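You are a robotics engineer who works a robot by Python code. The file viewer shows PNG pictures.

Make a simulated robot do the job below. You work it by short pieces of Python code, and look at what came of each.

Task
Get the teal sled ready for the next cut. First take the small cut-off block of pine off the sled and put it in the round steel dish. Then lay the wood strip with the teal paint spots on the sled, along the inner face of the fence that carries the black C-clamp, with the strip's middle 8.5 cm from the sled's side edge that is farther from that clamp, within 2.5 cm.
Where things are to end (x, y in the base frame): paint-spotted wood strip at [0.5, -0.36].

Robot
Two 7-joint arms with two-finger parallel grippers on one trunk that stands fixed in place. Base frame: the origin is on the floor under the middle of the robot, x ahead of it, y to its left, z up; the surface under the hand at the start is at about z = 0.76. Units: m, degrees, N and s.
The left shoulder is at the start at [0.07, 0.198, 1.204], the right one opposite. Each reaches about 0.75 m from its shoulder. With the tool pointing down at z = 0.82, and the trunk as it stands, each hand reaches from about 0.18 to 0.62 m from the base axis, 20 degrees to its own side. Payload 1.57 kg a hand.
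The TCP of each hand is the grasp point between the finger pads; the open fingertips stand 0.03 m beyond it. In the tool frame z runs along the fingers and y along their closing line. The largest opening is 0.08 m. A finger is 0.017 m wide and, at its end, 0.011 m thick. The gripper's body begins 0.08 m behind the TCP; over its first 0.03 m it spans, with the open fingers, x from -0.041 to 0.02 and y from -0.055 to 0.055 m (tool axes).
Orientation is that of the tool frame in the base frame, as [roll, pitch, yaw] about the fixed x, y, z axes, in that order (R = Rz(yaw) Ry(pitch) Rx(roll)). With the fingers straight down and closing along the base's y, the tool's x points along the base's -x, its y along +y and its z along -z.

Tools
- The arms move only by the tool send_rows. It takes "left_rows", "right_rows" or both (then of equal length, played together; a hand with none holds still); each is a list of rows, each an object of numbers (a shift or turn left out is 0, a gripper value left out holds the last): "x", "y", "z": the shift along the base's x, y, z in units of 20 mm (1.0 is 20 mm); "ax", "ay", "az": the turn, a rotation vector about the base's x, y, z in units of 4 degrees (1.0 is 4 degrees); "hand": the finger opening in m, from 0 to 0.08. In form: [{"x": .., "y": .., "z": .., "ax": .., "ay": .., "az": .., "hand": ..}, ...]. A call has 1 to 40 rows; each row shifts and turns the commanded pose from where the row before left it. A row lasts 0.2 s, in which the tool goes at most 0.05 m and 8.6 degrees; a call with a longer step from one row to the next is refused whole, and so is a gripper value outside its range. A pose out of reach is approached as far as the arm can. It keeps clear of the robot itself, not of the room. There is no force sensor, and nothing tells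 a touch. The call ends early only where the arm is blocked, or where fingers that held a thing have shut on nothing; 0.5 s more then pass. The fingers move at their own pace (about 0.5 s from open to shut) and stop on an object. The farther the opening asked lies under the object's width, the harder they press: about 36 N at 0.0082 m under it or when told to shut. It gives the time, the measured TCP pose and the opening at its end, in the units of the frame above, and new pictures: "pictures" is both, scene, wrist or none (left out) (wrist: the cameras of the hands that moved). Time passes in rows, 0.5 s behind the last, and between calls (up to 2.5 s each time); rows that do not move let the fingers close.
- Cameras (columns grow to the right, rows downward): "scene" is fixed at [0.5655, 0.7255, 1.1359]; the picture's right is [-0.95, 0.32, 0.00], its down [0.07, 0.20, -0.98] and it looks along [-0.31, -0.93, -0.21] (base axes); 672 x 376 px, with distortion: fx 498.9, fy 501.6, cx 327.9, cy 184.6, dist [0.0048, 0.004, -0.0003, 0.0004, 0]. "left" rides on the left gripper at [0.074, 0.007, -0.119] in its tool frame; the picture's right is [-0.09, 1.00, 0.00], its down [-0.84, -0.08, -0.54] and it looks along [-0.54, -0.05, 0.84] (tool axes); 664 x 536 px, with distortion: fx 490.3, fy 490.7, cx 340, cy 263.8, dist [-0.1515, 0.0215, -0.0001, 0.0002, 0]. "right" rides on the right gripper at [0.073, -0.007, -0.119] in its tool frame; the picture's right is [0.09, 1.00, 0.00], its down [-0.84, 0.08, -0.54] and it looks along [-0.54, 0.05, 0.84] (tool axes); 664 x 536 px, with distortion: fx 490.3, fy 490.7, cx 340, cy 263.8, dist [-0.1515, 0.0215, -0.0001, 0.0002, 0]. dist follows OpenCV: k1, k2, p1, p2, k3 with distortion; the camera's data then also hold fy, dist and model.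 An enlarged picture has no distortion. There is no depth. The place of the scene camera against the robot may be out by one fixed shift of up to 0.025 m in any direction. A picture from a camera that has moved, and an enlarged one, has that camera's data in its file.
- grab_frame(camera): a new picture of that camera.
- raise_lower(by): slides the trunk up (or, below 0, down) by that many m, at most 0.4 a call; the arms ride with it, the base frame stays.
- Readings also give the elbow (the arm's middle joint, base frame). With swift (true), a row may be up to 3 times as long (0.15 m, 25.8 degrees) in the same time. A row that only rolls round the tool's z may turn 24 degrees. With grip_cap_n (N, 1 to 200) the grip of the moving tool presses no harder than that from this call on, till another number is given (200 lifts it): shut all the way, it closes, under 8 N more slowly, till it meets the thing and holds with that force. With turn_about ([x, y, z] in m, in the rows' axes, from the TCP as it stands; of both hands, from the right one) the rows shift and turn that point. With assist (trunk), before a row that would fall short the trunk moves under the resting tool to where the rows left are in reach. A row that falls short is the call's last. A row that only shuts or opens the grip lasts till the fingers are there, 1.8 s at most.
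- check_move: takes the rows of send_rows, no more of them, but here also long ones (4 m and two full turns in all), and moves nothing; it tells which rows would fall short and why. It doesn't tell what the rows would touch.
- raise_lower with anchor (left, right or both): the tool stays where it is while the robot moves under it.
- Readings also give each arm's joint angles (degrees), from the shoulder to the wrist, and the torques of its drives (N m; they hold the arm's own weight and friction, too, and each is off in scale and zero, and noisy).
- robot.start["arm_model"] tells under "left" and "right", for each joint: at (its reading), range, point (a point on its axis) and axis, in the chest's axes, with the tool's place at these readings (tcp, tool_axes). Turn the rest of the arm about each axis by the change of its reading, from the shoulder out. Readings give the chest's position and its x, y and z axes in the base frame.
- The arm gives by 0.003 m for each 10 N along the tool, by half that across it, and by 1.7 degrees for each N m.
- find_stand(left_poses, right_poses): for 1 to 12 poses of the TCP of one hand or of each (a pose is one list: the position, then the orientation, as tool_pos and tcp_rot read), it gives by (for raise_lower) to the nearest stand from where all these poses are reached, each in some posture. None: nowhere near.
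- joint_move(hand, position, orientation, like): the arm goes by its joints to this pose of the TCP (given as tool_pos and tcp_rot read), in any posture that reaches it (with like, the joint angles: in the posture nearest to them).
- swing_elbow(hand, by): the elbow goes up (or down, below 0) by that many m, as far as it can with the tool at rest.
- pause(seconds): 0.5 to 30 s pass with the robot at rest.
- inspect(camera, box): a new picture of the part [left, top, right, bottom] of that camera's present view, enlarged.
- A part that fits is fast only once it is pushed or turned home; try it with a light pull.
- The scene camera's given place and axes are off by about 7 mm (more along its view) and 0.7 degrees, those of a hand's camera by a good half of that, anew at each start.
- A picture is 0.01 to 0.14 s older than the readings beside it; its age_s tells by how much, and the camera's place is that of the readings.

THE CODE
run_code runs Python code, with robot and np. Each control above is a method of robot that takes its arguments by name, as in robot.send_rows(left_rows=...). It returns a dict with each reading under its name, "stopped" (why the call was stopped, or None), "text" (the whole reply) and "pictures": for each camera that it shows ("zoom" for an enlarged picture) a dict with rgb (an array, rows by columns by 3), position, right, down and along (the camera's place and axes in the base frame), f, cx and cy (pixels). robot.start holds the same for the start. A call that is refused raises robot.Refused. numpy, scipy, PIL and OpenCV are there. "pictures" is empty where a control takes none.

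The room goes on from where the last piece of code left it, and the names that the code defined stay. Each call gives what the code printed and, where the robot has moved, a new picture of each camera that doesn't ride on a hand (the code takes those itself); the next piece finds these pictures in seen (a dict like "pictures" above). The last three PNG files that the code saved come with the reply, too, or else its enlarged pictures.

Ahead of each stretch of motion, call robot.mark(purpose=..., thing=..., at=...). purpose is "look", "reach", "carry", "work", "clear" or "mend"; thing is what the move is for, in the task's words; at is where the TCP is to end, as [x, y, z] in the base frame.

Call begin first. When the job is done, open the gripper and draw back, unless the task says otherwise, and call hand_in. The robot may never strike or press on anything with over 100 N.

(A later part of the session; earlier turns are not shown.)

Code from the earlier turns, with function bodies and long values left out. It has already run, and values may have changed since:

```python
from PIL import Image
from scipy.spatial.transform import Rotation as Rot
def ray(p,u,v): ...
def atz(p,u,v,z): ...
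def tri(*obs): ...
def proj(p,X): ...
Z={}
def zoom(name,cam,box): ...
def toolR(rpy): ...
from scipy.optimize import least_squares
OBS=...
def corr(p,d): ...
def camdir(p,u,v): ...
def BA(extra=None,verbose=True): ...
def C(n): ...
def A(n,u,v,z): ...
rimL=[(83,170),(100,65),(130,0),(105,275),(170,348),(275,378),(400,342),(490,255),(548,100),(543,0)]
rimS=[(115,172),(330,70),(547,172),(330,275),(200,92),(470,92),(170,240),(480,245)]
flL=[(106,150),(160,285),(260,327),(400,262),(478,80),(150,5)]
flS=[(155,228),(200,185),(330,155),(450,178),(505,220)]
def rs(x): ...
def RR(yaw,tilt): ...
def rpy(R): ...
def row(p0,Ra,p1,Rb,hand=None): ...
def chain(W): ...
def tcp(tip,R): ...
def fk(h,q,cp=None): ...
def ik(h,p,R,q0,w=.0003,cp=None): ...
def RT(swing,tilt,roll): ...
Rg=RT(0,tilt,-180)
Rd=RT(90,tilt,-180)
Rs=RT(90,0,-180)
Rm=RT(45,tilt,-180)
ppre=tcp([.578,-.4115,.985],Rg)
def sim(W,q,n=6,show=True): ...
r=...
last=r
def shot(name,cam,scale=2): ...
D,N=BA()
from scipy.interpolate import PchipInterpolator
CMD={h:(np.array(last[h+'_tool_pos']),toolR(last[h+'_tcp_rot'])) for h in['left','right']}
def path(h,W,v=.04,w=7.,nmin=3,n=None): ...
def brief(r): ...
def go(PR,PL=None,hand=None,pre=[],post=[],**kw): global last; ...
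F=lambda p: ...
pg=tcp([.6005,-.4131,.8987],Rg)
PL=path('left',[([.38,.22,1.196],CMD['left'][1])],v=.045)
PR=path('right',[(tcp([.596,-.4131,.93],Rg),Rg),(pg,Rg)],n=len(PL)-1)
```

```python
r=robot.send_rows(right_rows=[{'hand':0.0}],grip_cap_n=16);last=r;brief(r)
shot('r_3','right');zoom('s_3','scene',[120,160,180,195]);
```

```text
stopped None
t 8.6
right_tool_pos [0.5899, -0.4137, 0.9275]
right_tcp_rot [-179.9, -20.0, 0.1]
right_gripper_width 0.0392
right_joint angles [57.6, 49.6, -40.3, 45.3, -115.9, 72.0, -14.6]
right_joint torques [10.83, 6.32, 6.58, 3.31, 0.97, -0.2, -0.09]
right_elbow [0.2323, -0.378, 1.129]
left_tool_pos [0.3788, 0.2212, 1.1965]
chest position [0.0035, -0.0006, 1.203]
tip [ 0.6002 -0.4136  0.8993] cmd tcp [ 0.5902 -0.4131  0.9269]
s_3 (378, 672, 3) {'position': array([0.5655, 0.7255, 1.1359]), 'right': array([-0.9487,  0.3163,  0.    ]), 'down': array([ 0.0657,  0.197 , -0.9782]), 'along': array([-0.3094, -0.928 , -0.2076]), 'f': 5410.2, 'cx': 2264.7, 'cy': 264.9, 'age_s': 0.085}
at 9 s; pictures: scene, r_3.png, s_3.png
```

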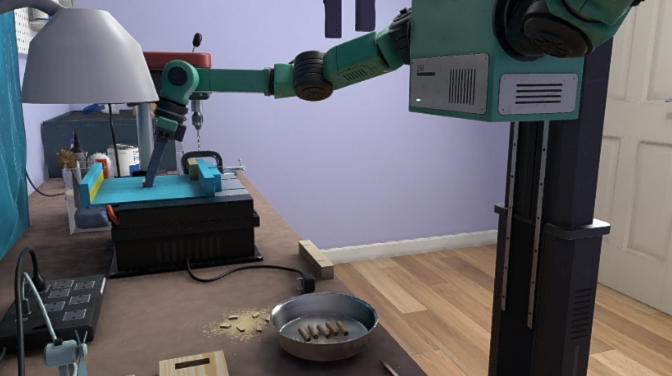

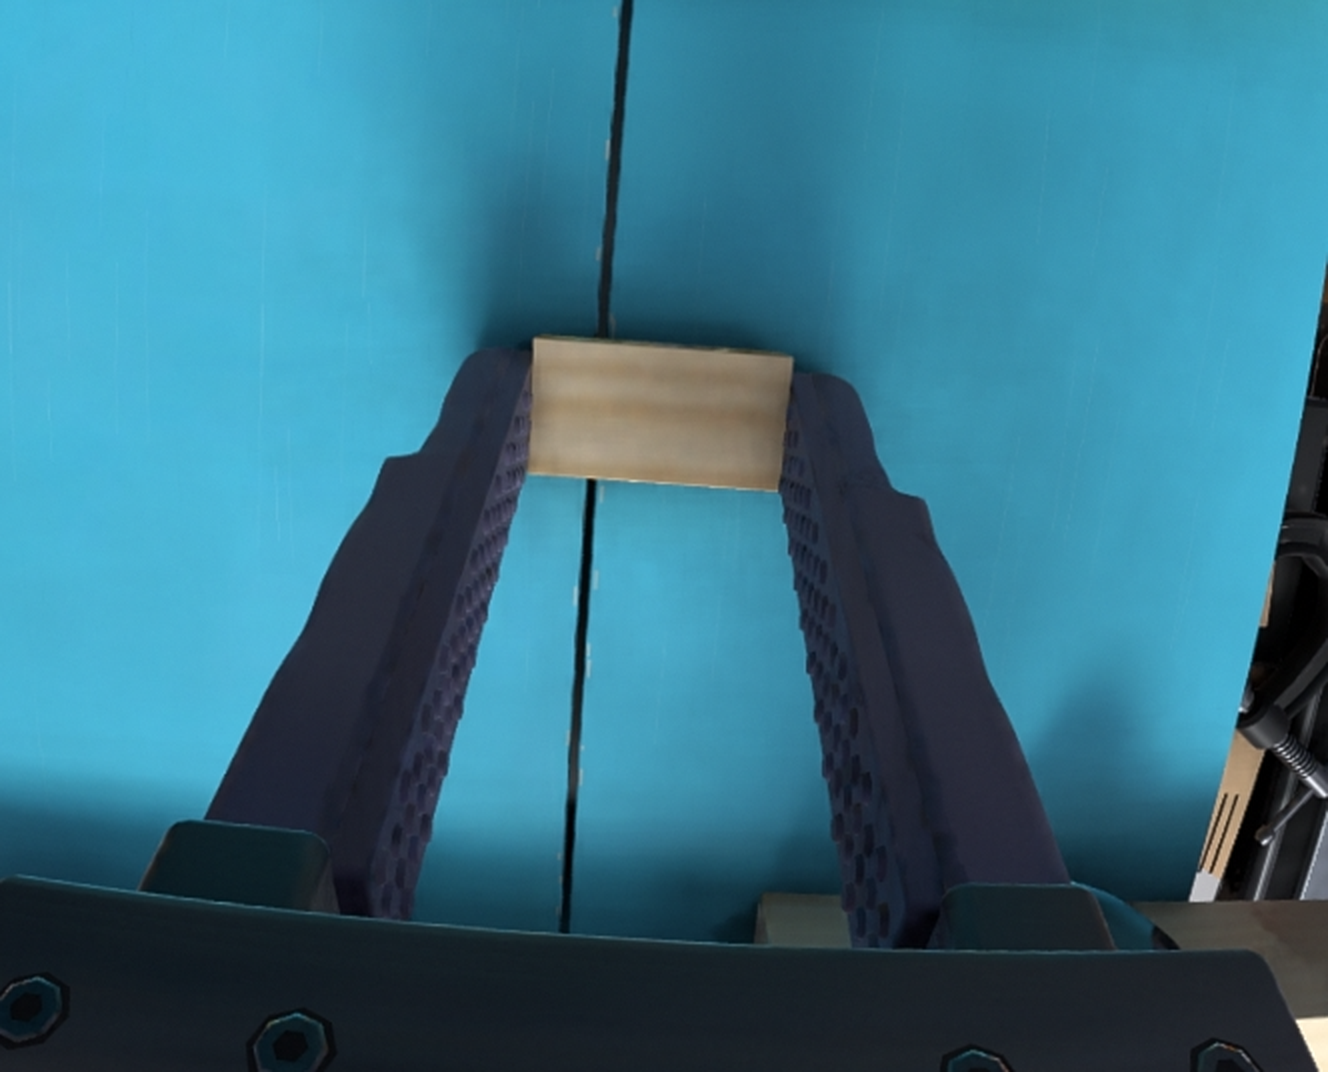

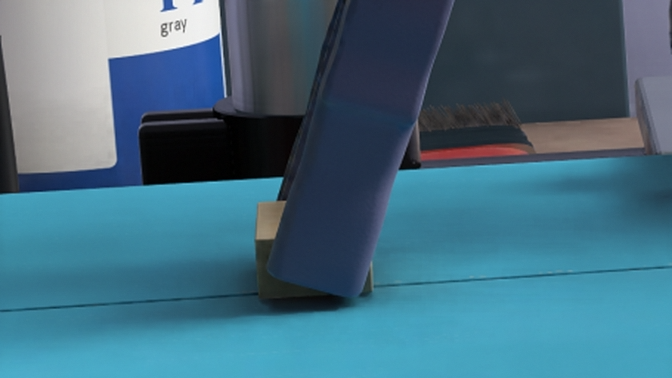

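```python
def circ(LL,x0):
    def rs(x):
        return [np.hypot(*(atz(C(n),u,v,x[2])[:2]-x[:2]))-x[3] for n,L in LL for u,v in L]
    s=least_squares(rs,x0);return s.x.round(4),np.abs(s.fun).max().round(4)
print(circ([('l_dish',flL),('s_dish',flS)],[.37,.11,.77,.06]),circ([('l_dish',rimL),('s_dish',rimS)],[.37,.11,.8,.07]))
print(tri((C('l_dish'),335,217),(C('s_dish'),269,256)),tri((C('l_dish'),350,33),(C('s_dish'),420,231)))
pd=tcp([.369,.145,.777],Rd)
W=[(tcp([.597,-.411,.94],Rg),Rg),(tcp([.565,-.35,.975],RT(15,20,-180)),RT(15,20,-180)),(tcp([.48,-.19,.965],Rm),Rm),(tcp([.385,.08,.885],RT(85,20,-180)),RT(85,20,-180)),(tcp([.369,.14,.835],Rd),Rd)]
PR=path('right',W,v=.042)
print(len(PR))
robot.mark(purpose='carry',thing='small cut-off block of pine',at=F(pd))
go(PR)
shot('r_4','right');zoom('s_4','scene',[250,255,400,370]);
```

```text
(array([0.3692, 0.1092, 0.7711, 0.063 ]), np.float64(0.0006)) (array([0.3695, 0.1094, 0.8005, 0.0752]), np.float64(0.0014))
(array([0.397 , 0.1254, 0.7776]), [0.0001, 0.0001]) (array([0.3422, 0.1253, 0.7773]), [0.0002, 0.0002])
21
every row is in reach
stopped None
t 13.6
right_tool_pos [0.3685, 0.1311, 0.864]
right_tcp_rot [-179.7, -20.2, 90.0]
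right_gripper_width 0.0392
right_joint angles [49.5, 9.1, -68.7, 80.8, -122.0, 76.4, -28.5]
right_joint torques [8.94, -3.93, 7.34, 4.1, 1.06, -0.2, -0.09]
right_elbow [0.2679, -0.2118, 1.0484]
left_tool_pos [0.3783, 0.2219, 1.1958]
chest position [0.0032, 0.0015, 1.2037]
tip [0.3683 0.1415 0.8358] cmd tcp [0.369  0.1297 0.8632]
s_4 (378, 672, 3) {'position': array([0.5655, 0.7255, 1.1359]), 'right': array([-0.9487,  0.3163,  0.    ]), 'down': array([ 0.0657,  0.197 , -0.9782]), 'along': array([-0.3094, -0.928 , -0.2076]), 'f': 1648.6, 'cx': 345.5, 'cy': -231.5, 'age_s': 0.086}
at 14 s; pictures: scene, r_4.png, s_4.png
```

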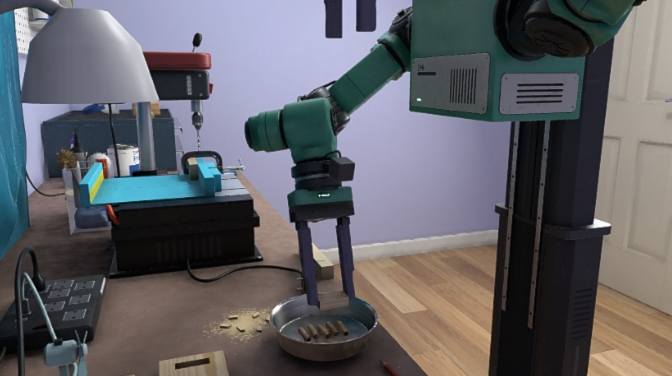

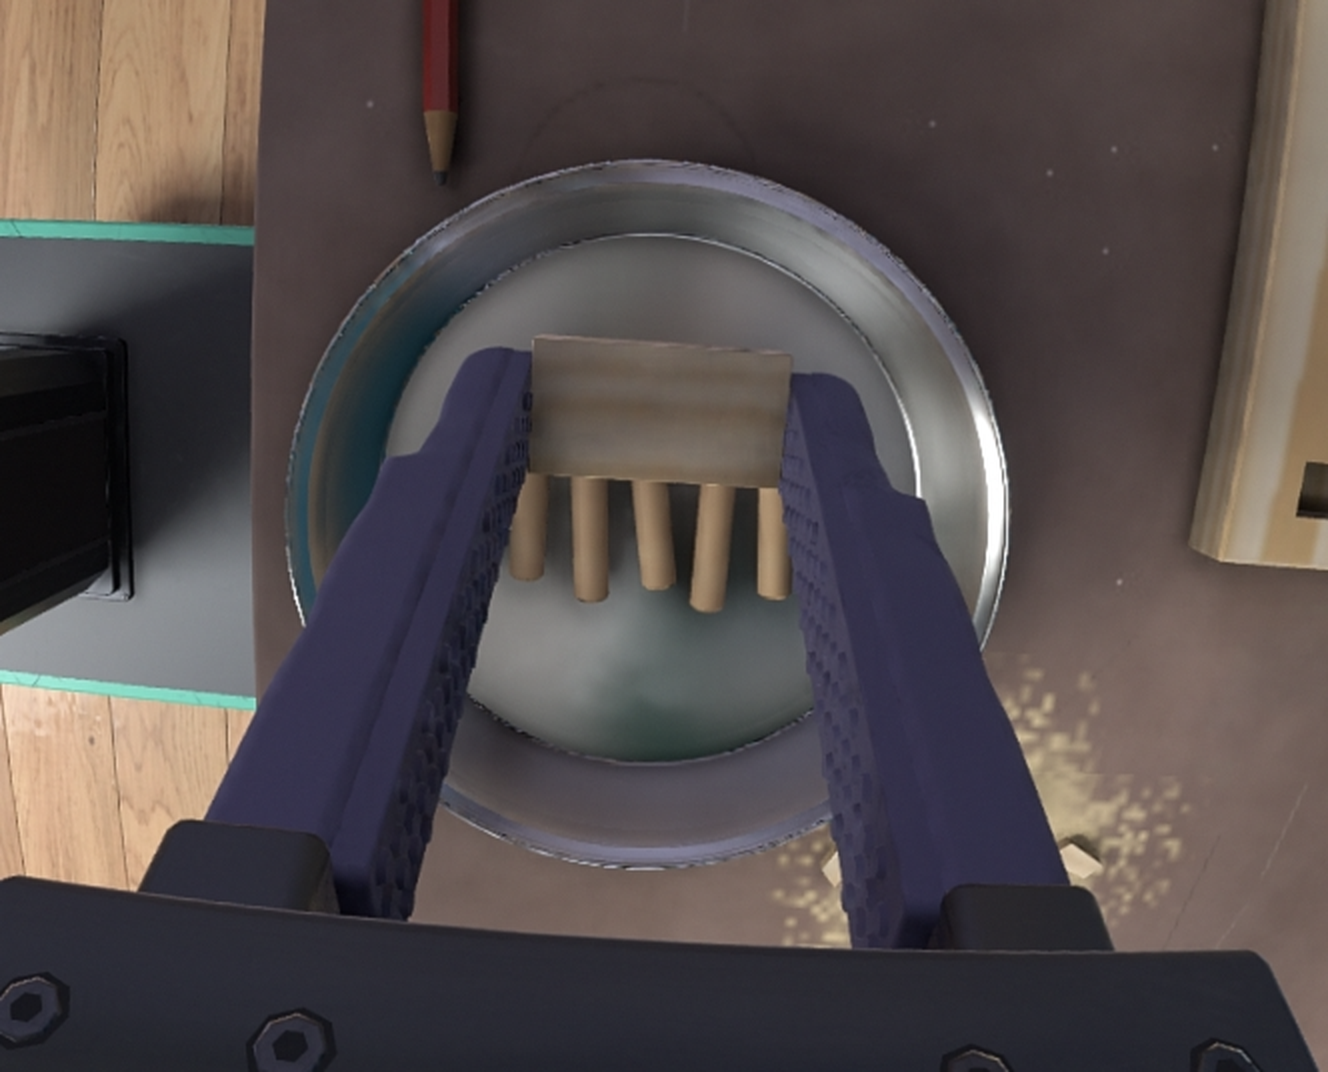

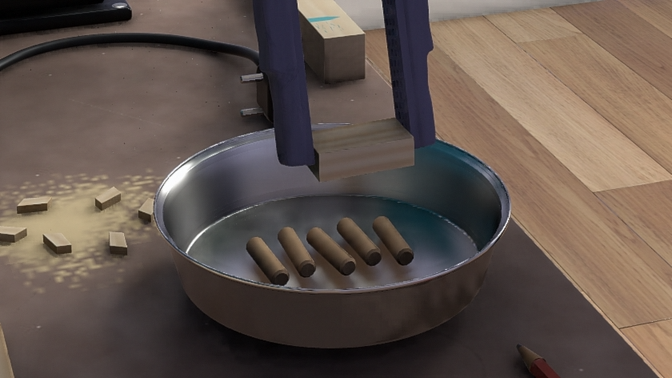

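```python
h=lambda u,v:(u/2-.25,v/2-.25)
flR=[h(*a) for a in[(650,234),(500,275),(400,400),(800,277),(900,415),(918,480),(640,763),(480,703),(800,719)]]
print(circ([('r_4',flR),('s_dish',flS)],[.37,.11,.77,.06]),circ([('r_4',flR),('l_dish',flL),('s_dish',flS)],[.37,.11,.77,.06]))
a=tri((C('r_4'),*h(533,338)),(C('s_4'),414,138));b=tri((C('r_4'),*h(791,356)),(C('s_4'),318,153));print(a,b)
for (u,v),t in(((414,166),a[0]),((320,182),b[0])):
    o,w=ray(C('s_4'),u,v);print((o+w*(t[1]-o[1])/w[1]).round(4))
print([A('r_4',*h(u,v),.7775) for u,v in[(527,578),(591,599),(658,587),(707,610),(774,597)]])
print([A('l_dish',u,v,.7775) for u,v in[(250,46),(236,99),(246,149),(232,187),(241,234)]])
print([A('l_dish',u,v,.7775) for u,v in[(350,33),(335,80),(342,122),(327,178),(335,216)]])
```

```text
(array([0.3709, 0.1112, 0.7725, 0.0627]), np.float64(0.001)) (array([0.3702, 0.1101, 0.7713, 0.0632]), np.float64(0.0018))
(array([0.3503, 0.1517, 0.8433]), [0.0009, 0.0009]) (array([0.39  , 0.1522, 0.8433]), [0.0006, 0.0006])
[0.3492 0.1517 0.8313]
[0.3886 0.1522 0.8308]
[array([0.3447, 0.0948, 0.7775]), array([0.3596, 0.091 , 0.7775]), array([0.3748, 0.0951, 0.7775]), array([0.3865, 0.0905, 0.7775]), array([0.4016, 0.0948, 0.7775])]
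[array([0.3424, 0.0928, 0.7775]), array([0.3573, 0.089 , 0.7775]), array([0.3727, 0.0932, 0.7775]), array([0.384 , 0.0891, 0.7775]), array([0.3993, 0.093 , 0.7775])]
[array([0.3419, 0.1254, 0.7775]), array([0.355 , 0.1217, 0.7775]), array([0.3677, 0.1252, 0.7775]), array([0.3843, 0.1216, 0.7775]), array([0.3966, 0.1254, 0.7775])]
at 14 s; pictures: none, as the robot has not moved
```

```python
pd=CMD['right'][0]+[.0008,.0032,-.0588]
robot.mark(purpose='carry',thing='small cut-off block of pine',at=F(pd))
go(path('right',[(pd,Rd)],v=.018))
shot('r_5','right');zoom('s_5','scene',[260,280,390,365]);
```

```text
every row is in reach
stopped None
t 15.3
right_tool_pos [0.3704, 0.1336, 0.8049]
right_tcp_rot [179.9, -20.3, 90.3]
right_gripper_width 0.0392
right_joint angles [45.4, 6.9, -71.5, 71.9, -124.2, 68.2, -33.4]
right_joint torques [8.03, -3.49, 5.09, 3.29, 0.46, 0.02, -0.06]
right_elbow [0.2543, -0.2024, 1.0328]
left_tool_pos [0.3778, 0.2225, 1.1953]
chest position [0.0017, 0.0008, 1.2038]
tip [0.3704 0.144  0.7768] cmd tcp [0.3698 0.1329 0.8044]
s_5 (378, 672, 3) {'position': array([0.5655, 0.7255, 1.1359]), 'right': array([-0.9487,  0.3163,  0.    ]), 'down': array([ 0.0657,  0.197 , -0.9782]), 'along': array([-0.3094, -0.928 , -0.2076]), 'f': 2229.0, 'cx': 349.0, 'cy': -424.1, 'age_s': 0.113}
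at 15 s; pictures: scene, r_5.png, s_5.png
```

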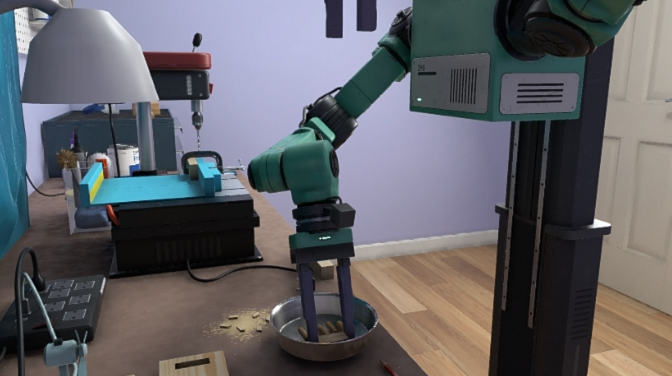

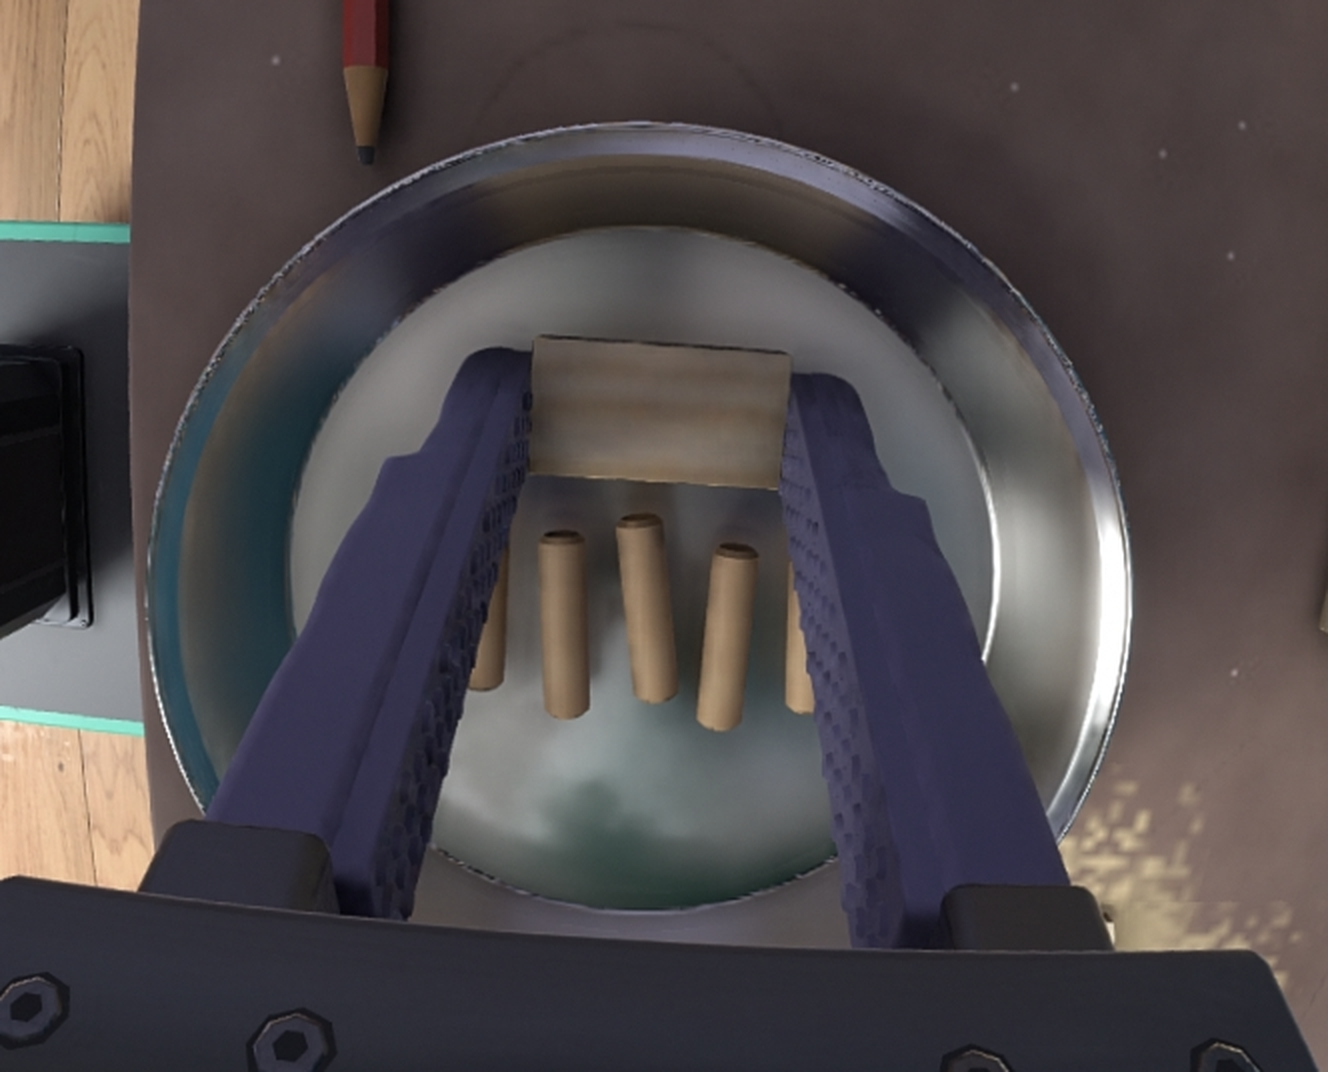

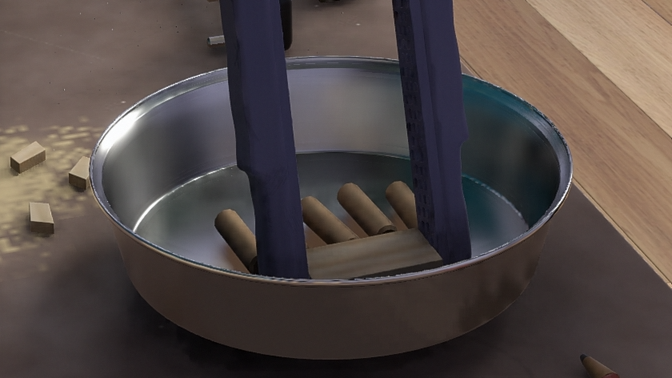

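```python
pu=tcp([.368,.13,.835],Rd)
robot.mark(purpose='clear',thing='small cut-off block of pine',at=F(pu))
go(path('right',[(pu,Rd)],v=.03),pre=[{'hand':.049}])
shot('r_6','right');zoom('s_6','scene',[250,225,400,370]);
```

```text
every row is in reach
stopped None
t 17.5
right_tool_pos [0.3676, 0.1192, 0.8614]
right_tcp_rot [180.0, -20.3, 90.1]
right_gripper_width 0.0491
right_joint angles [49.6, 11.7, -69.4, 83.3, -121.0, 75.9, -28.2]
right_joint torques [9.52, -4.0, 7.29, 4.0, 1.09, -0.14, -0.1]
right_elbow [0.2652, -0.2236, 1.047]
left_tool_pos [0.379, 0.2229, 1.1959]
chest position [0.0029, 0.0017, 1.2044]
tip [0.3676 0.1296 0.8333] cmd tcp [0.368  0.1197 0.8632]
s_6 (378, 672, 3) {'position': array([0.5655, 0.7255, 1.1359]), 'right': array([-0.9487,  0.3163,  0.    ]), 'down': array([ 0.0657,  0.197 , -0.9782]), 'along': array([-0.3094, -0.928 , -0.2076]), 'f': 1307.3, 'cx': 343.5, 'cy': -105.5, 'age_s': 0.104}
at 18 s; pictures: scene, r_6.png, s_6.png
```

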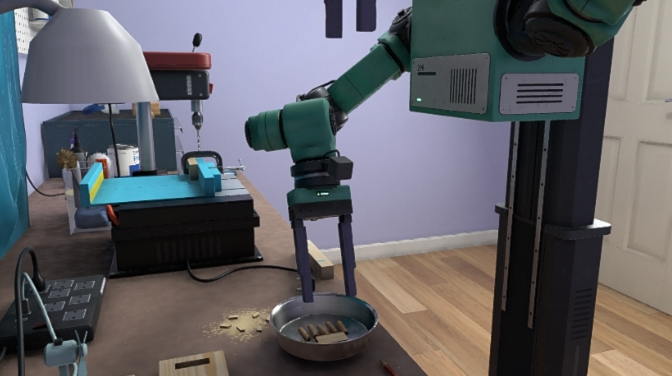

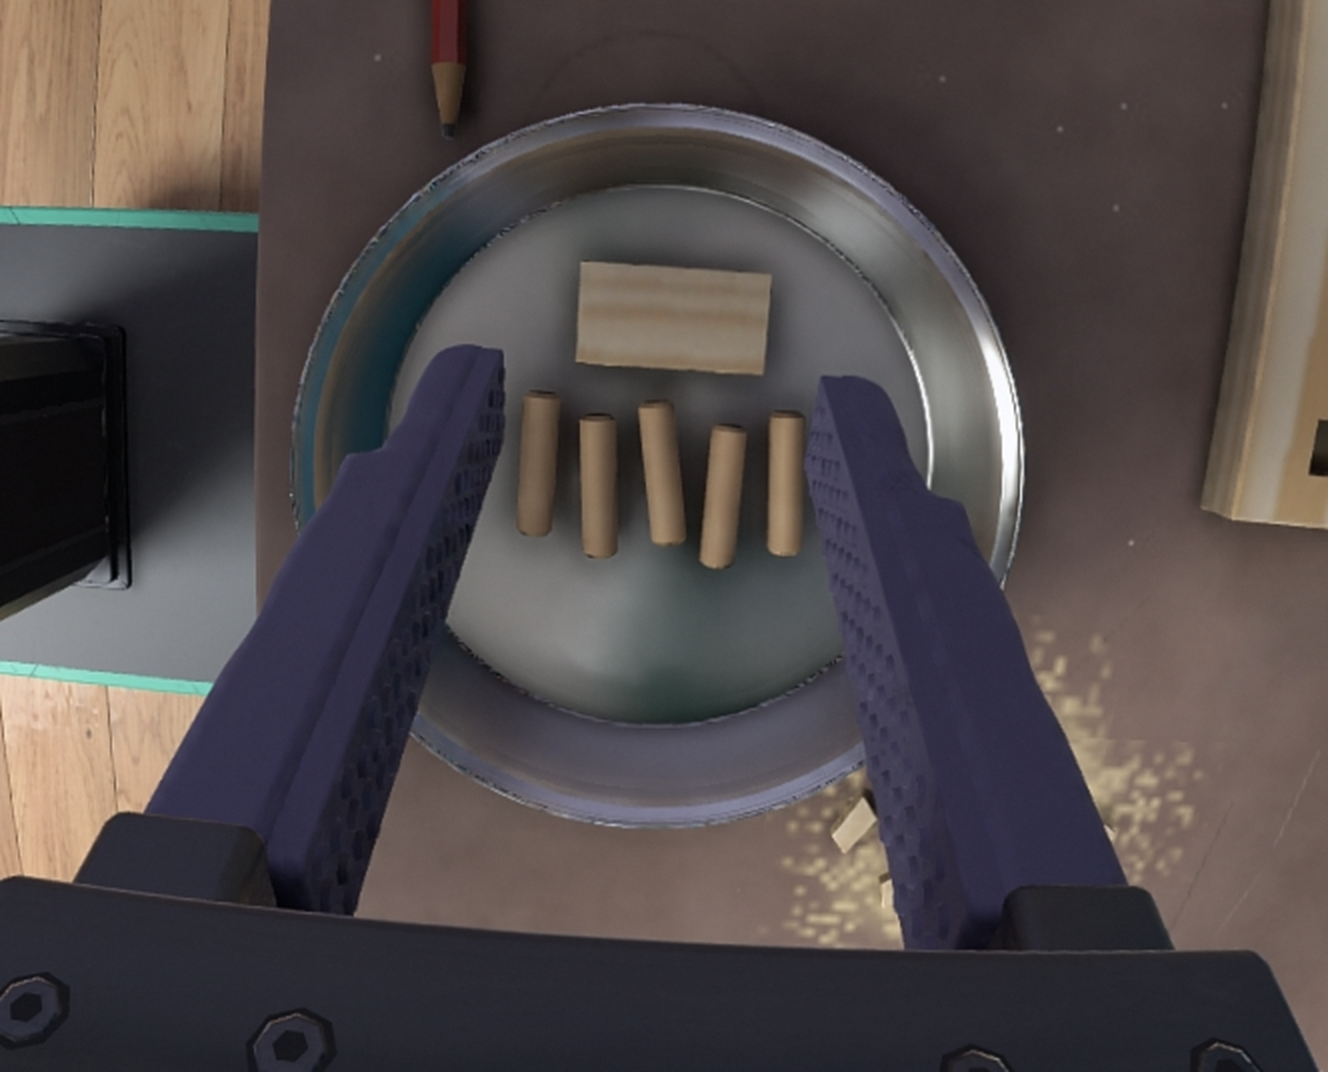

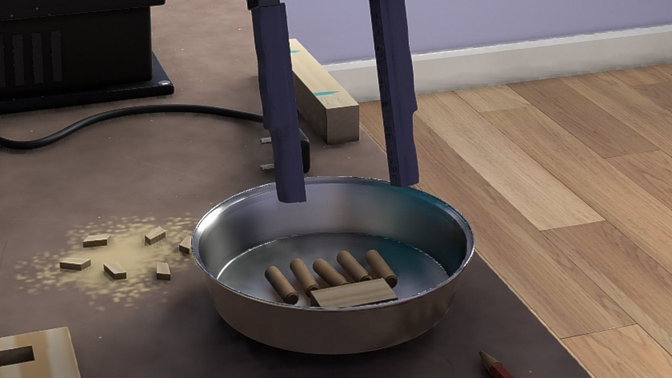

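```python
ps=tcp([.293,-.1795,.768],Rs)
W=[(tcp([.312,-.09,.835],RT(90,5,-180)),RT(90,5,-180)),(tcp([.293,-.168,.808],Rs),Rs),(ps,Rs)]
PR=path('right',W,v=.036)
print([F(p+.03*R[:,2]) for p,R in PR])
robot.mark(purpose='reach',thing='wood strip with the teal paint spots',at=F(ps))
go(PR)
shot('r_7','right');zoom('s_7','scene',[270,220,370,295]);
```

```text
[[0.368, 0.13, 0.835], [0.3656, 0.121, 0.8351], [0.3604, 0.1008, 0.8352], [0.3522, 0.0693, 0.8353], [0.3436, 0.0355, 0.8354], [0.335, 0.0017, 0.8353], [0.3265, -0.0321, 0.8352], [0.318, -0.0659, 0.8351], [0.3095, -0.0997, 0.8345], [0.3006, -0.1326, 0.8275], [0.2935, -0.163, 0.8129], [0.293, -0.1757, 0.7908], [0.293, -0.1789, 0.7747], [0.293, -0.1795, 0.768]]
every row is in reach
stopped None
t 21.0
right_tool_pos [0.2923, -0.1772, 0.7967]
right_tcp_rot [-179.8, 0.0, 89.9]
right_gripper_width 0.0491
right_joint angles [38.1, 64.8, -72.6, 116.2, -122.9, 72.8, -36.9]
right_joint torques [6.29, 4.2, 6.6, 3.5, 0.74, 0.17, -0.04]
right_elbow [0.1574, -0.4139, 1.1057]
left_tool_pos [0.3804, 0.2208, 1.1955]
chest position [0.0028, -0.0002, 1.2037]
tip [ 0.2922 -0.1772  0.7667] cmd tcp [ 0.293  -0.1795  0.798 ]
s_7 (378, 672, 3) {'position': array([0.5655, 0.7255, 1.1359]), 'right': array([-0.9487,  0.3163,  0.    ]), 'down': array([ 0.0657,  0.197 , -0.9782]), 'along': array([-0.3094, -0.928 , -0.2076]), 'f': 2527.1, 'cx': 375.8, 'cy': -178.6, 'age_s': 0.057}
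at 21 s; pictures: scene, r_7.png, s_7.png
```

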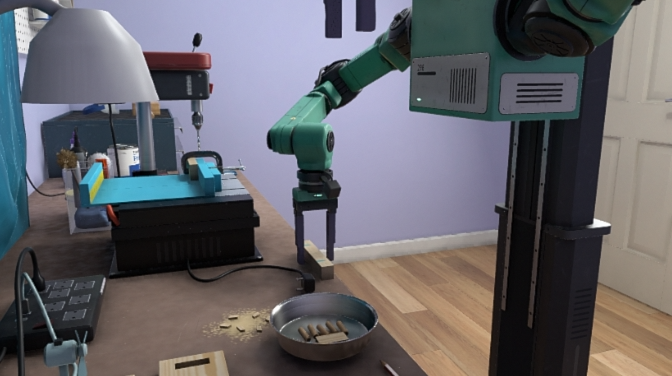

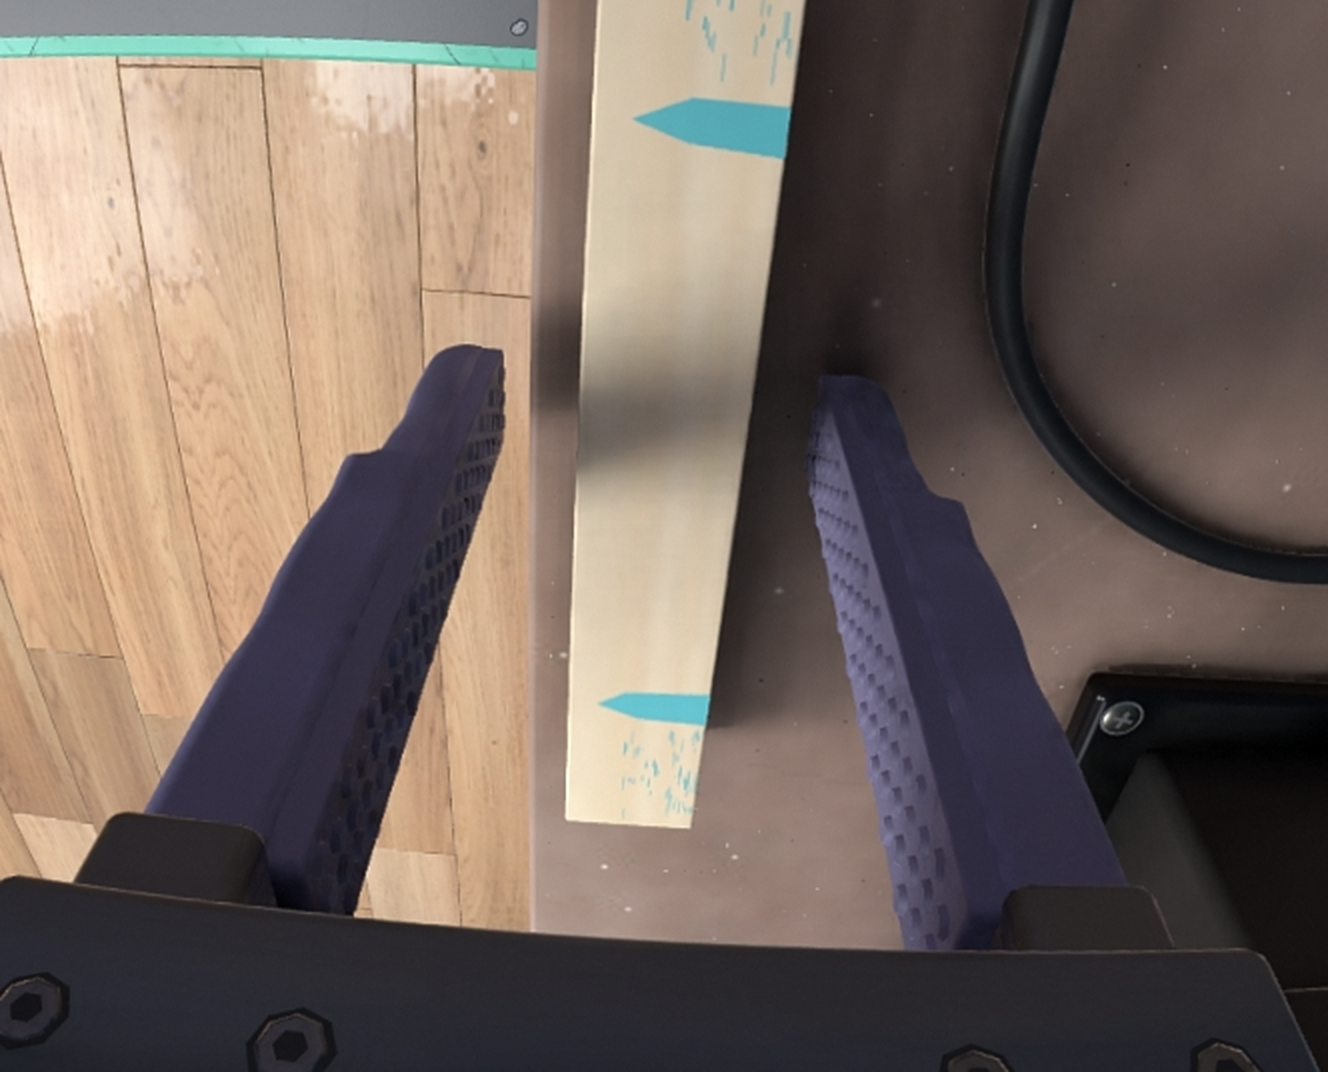

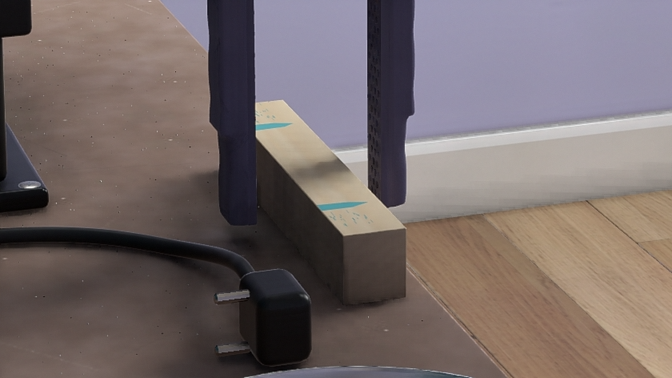

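```python
print([A('r_7',*h(u,v),.786) for u,v in[(566,820),(691,828),(598,704),(633,119),(598,0),(806,0)]])
r=robot.send_rows(right_rows=[{'hand':0.0}],grip_cap_n=24);last=r;brief(r)
shot('r_8','right');
```

```text
[array([ 0.2819, -0.2571,  0.786 ]), array([ 0.306 , -0.2569,  0.786 ]), array([ 0.2869, -0.226 ,  0.786 ]), array([ 0.2869, -0.1294,  0.786 ]), array([ 0.2818, -0.1159,  0.786 ]), array([ 0.3062, -0.1136,  0.786 ])]
stopped None
t 22.6
right_tool_pos [0.2931, -0.1781, 0.7969]
right_tcp_rot [-179.7, 0.1, 90.1]
right_gripper_width 0.0236
right_joint angles [38.2, 64.3, -72.5, 115.7, -122.7, 73.0, -37.1]
right_joint torques [5.68, 4.96, 6.07, 3.81, 0.84, -0.01, -0.03]
right_elbow [0.158, -0.4119, 1.1078]
left_tool_pos [0.3805, 0.2207, 1.1955]
chest position [0.0029, -0.0002, 1.2037]
tip [ 0.2929 -0.1782  0.7669] cmd tcp [ 0.293  -0.1795  0.798 ]
at 23 s; pictures: scene, r_8.png
```

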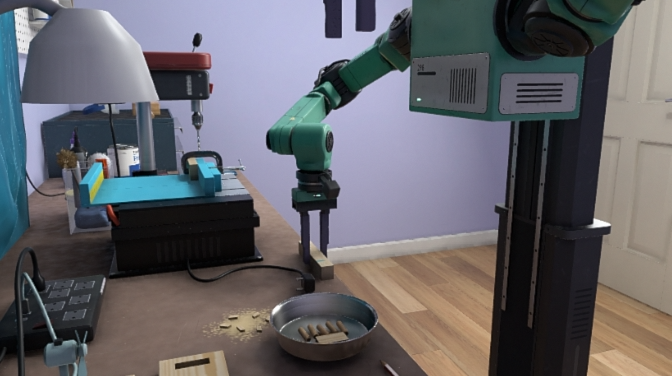

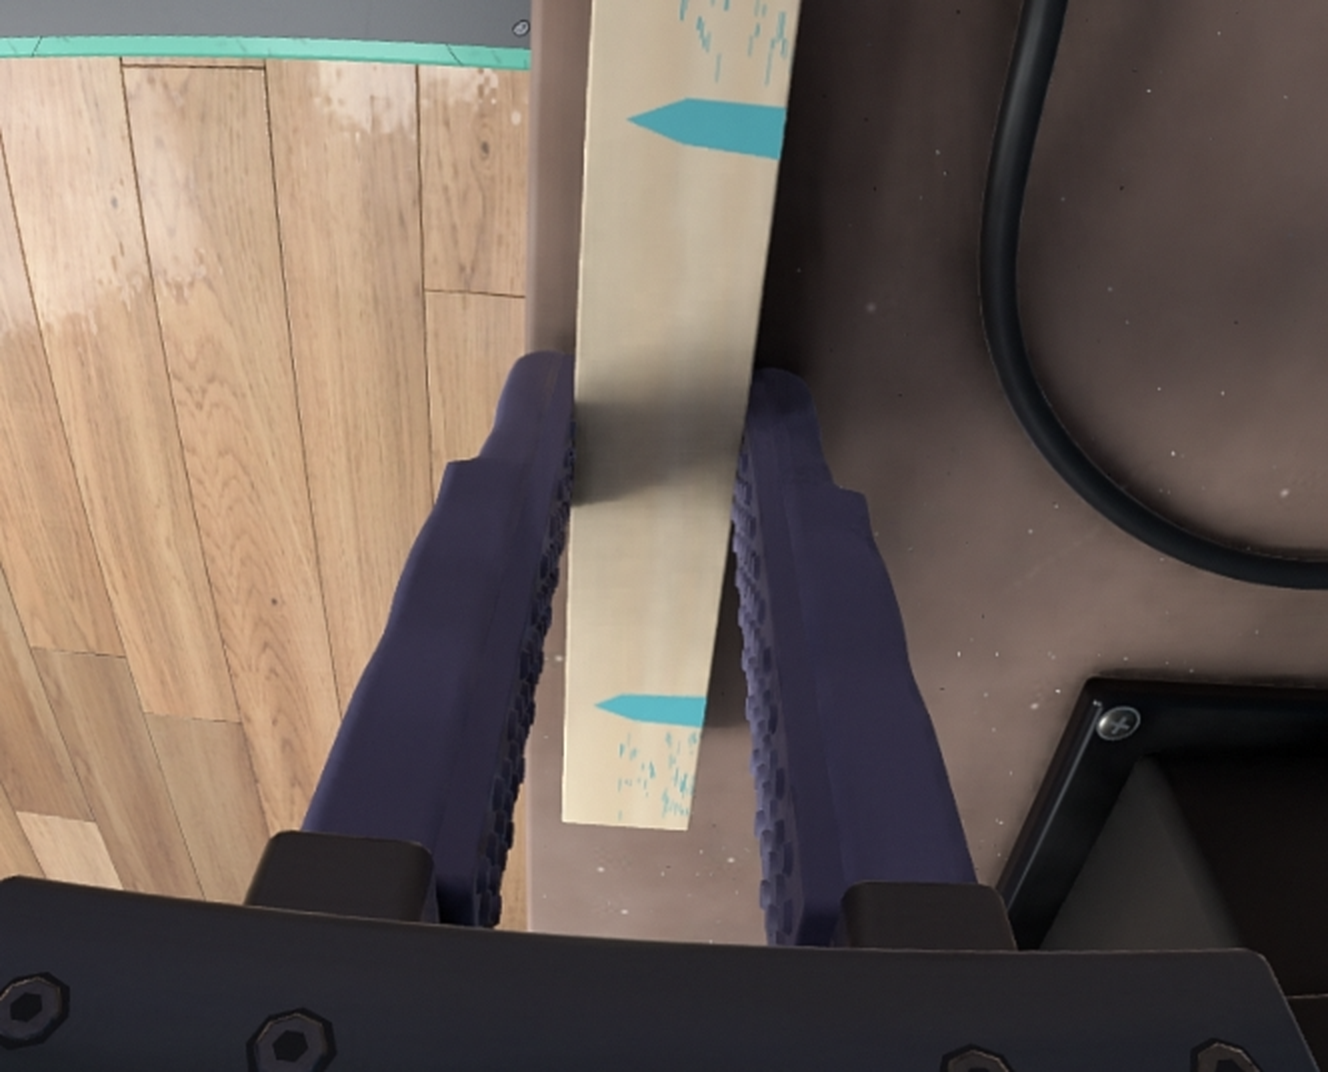

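```python
print([A('r_8',*h(u,v),.786) for u,v in[(562,821),(687,830)]])
pp=tcp([.52,-.3565,.9026],Rs)
W=[(tcp(p,Rs),Rs) for p in[(.296,-.186,.84),(.34,-.24,.945),(.44,-.315,.978),(.52,-.3555,.957)]]
PR=path('right',W,v=.038)
print([F(p+.03*R[:,2]) for p,R in PR])
robot.mark(purpose='carry',thing='wood strip with the teal paint spots',at=F(pp))
go(PR)
shot('r_9','right');zoom('s_9','scene',[160,135,260,205]);
```

```text
[array([ 0.2835, -0.2561,  0.786 ]), array([ 0.3077, -0.2561,  0.786 ])]
[[0.293, -0.1795, 0.768], [0.2931, -0.1797, 0.7781], [0.2937, -0.181, 0.8007], [0.2957, -0.1853, 0.8356], [0.3016, -0.1945, 0.8716], [0.3131, -0.2094, 0.9043], [0.329, -0.2281, 0.9328], [0.3513, -0.2507, 0.9528], [0.3788, -0.2731, 0.9658], [0.4085, -0.2946, 0.9745], [0.44, -0.315, 0.978], [0.4727, -0.3334, 0.974], [0.4979, -0.3457, 0.9663], [0.5136, -0.3528, 0.9599], [0.52, -0.3555, 0.957]]
every row is in reach
stopped None
t 25.9
right_tool_pos [0.52, -0.3556, 0.9859]
right_tcp_rot [-179.8, 0.0, 90.2]
right_gripper_width 0.0236
right_joint angles [70.2, 52.9, -55.0, 57.7, -110.2, 99.1, -90.6]
right_joint torques [10.47, 4.16, 7.61, 2.92, 0.93, 0.05, -0.02]
right_elbow [0.2343, -0.3833, 1.1635]
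left_tool_pos [0.3804, 0.2206, 1.1959]
chest position [0.0031, -0.0007, 1.2051]
tip [ 0.5199 -0.3556  0.9559] cmd tcp [ 0.52   -0.3555  0.987 ]
s_9 (378, 672, 3) {'position': array([0.5655, 0.7255, 1.1359]), 'right': array([-0.9487,  0.3163,  0.    ]), 'down': array([ 0.0657,  0.197 , -0.9782]), 'along': array([-0.3094, -0.928 , -0.2076]), 'f': 2708.2, 'cx': 976.0, 'cy': 267.4, 'age_s': 0.088}
at 26 s; pictures: scene, r_9.png, s_9.png
```

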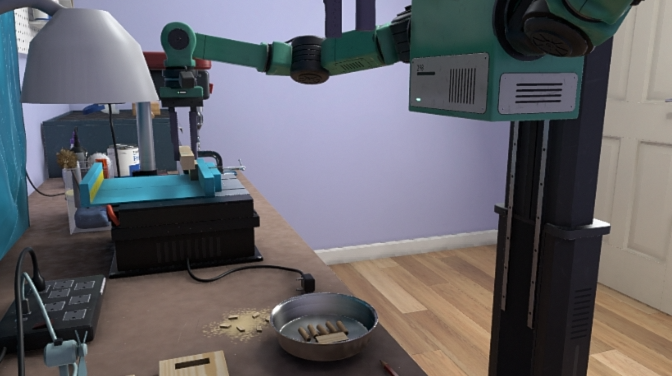

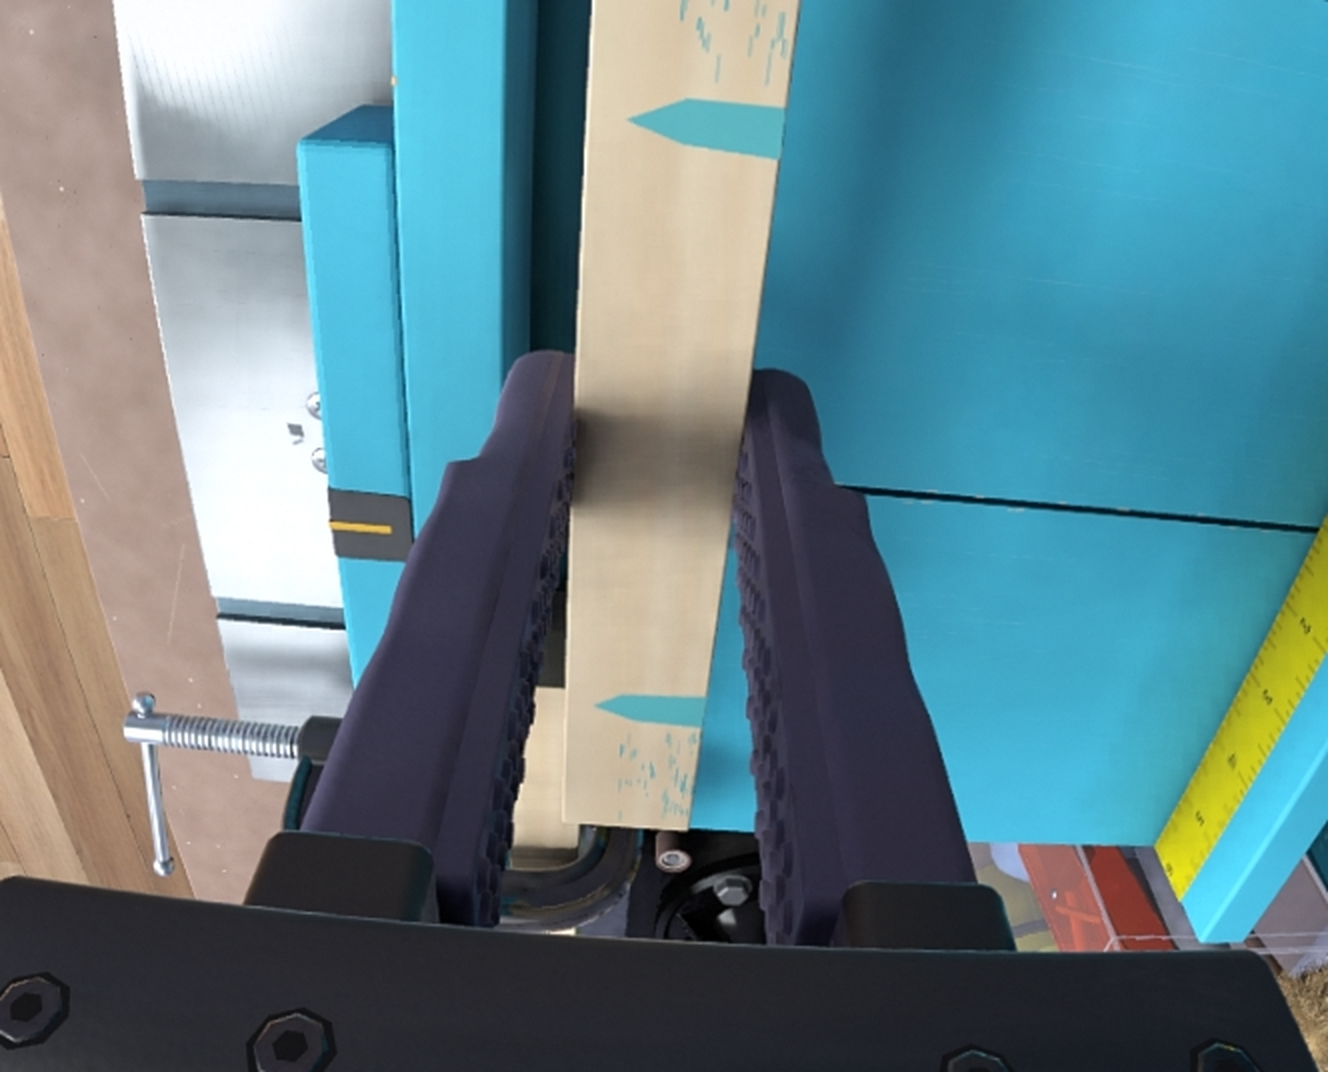

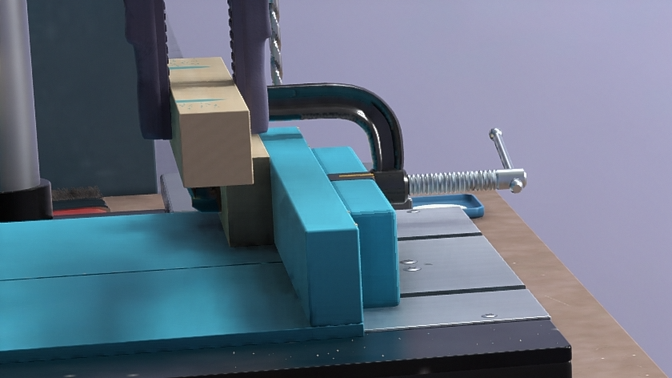

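```python
def aty(n,u,v,y):
    o,w=ray(C(n),u,v);return (o+w*(y-o[1])/w[1]).round(4)
print('fence',[A('r_9',*h(u,v),.9294) for u,v in[(505,0),(501,370)]],[A('r_9',*h(u,v),.8942) for u,v in[(537,0),(529,350)]])
print('stop',A('r_9',*h(550,687),.9314))
print('strip',[A('r_9',*h(u,v),.975) for u,v in[(562,821),(687,830),(593,0),(801,0)]])
print('scene strip end',[aty('s_9',u,v,-.2787) for u,v in[(180,114),(249,110),(183,188),(253,183)]])
print('scene fence',[aty('s_9',u,v,-.278) for u,v in[(306,233),(311,326)]],'finger',aty('s_9',269,125,-.348),aty('s_9',141,132,-.348),aty('s_9',266,60,-.348),aty('s_9',272,35,-.348))
```

```text
fence [array([ 0.4905, -0.2962,  0.9294]), array([ 0.4904, -0.3613,  0.9294])] [array([ 0.4908, -0.2982,  0.8942]), array([ 0.4909, -0.3717,  0.8942])]
stop [ 0.5013 -0.4382  0.9314]
strip [array([ 0.5085, -0.4328,  0.975 ]), array([ 0.5325, -0.4328,  0.975 ]), array([ 0.5084, -0.2924,  0.975 ]), array([ 0.5327, -0.2902,  0.975 ])]
scene strip end [array([ 0.5321, -0.2787,  0.975 ]), array([ 0.5082, -0.2787,  0.9753]), array([ 0.5326, -0.2787,  0.9482]), array([ 0.5082, -0.2787,  0.9486])]
scene fence [array([ 0.4905, -0.278 ,  0.9292]), array([ 0.4905, -0.278 ,  0.8943])] finger [ 0.4967 -0.348   0.959 ] [ 0.5441 -0.348   0.9587] [ 0.4965 -0.348   0.9842] [ 0.4938 -0.348   0.9937]
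at 26 s; pictures: none, as the robot has not moved
```

```python
pp=tcp([.5205,-.3575,.9025],Rs)
robot.mark(purpose='carry',thing='wood strip with the teal paint spots',at=F(pp))
go(path('right',[(pp,Rs)],v=.018))
shot('r_10','right');zoom('s_10','scene',[165,150,245,205]);
```

```text
every row is in reach
stopped None
t 27.3
right_tool_pos [0.5202, -0.357, 0.9313]
right_tcp_rot [-179.8, 0.0, 90.1]
right_gripper_width 0.0236
right_joint angles [64.5, 52.0, -56.1, 55.5, -110.1, 91.8, -91.5]
right_joint torques [10.4, 5.34, 7.27, 2.79, 0.92, 0.03, -0.04]
right_elbow [0.2335, -0.3803, 1.1462]
left_tool_pos [0.3804, 0.2205, 1.1958]
chest position [0.0031, -0.0007, 1.2051]
tip [ 0.5201 -0.357   0.9013] cmd tcp [ 0.5205 -0.3575  0.9325]
s_10 (378, 672, 3) {'position': array([0.5655, 0.7255, 1.1359]), 'right': array([-0.9487,  0.3163,  0.    ]), 'down': array([ 0.0657,  0.197 , -0.9782]), 'along': array([-0.3094, -0.928 , -0.2076]), 'f': 3445.0, 'cx': 1184.5, 'cy': 237.5, 'age_s': 0.083}
at 27 s; pictures: scene, r_10.png, s_10.png
```

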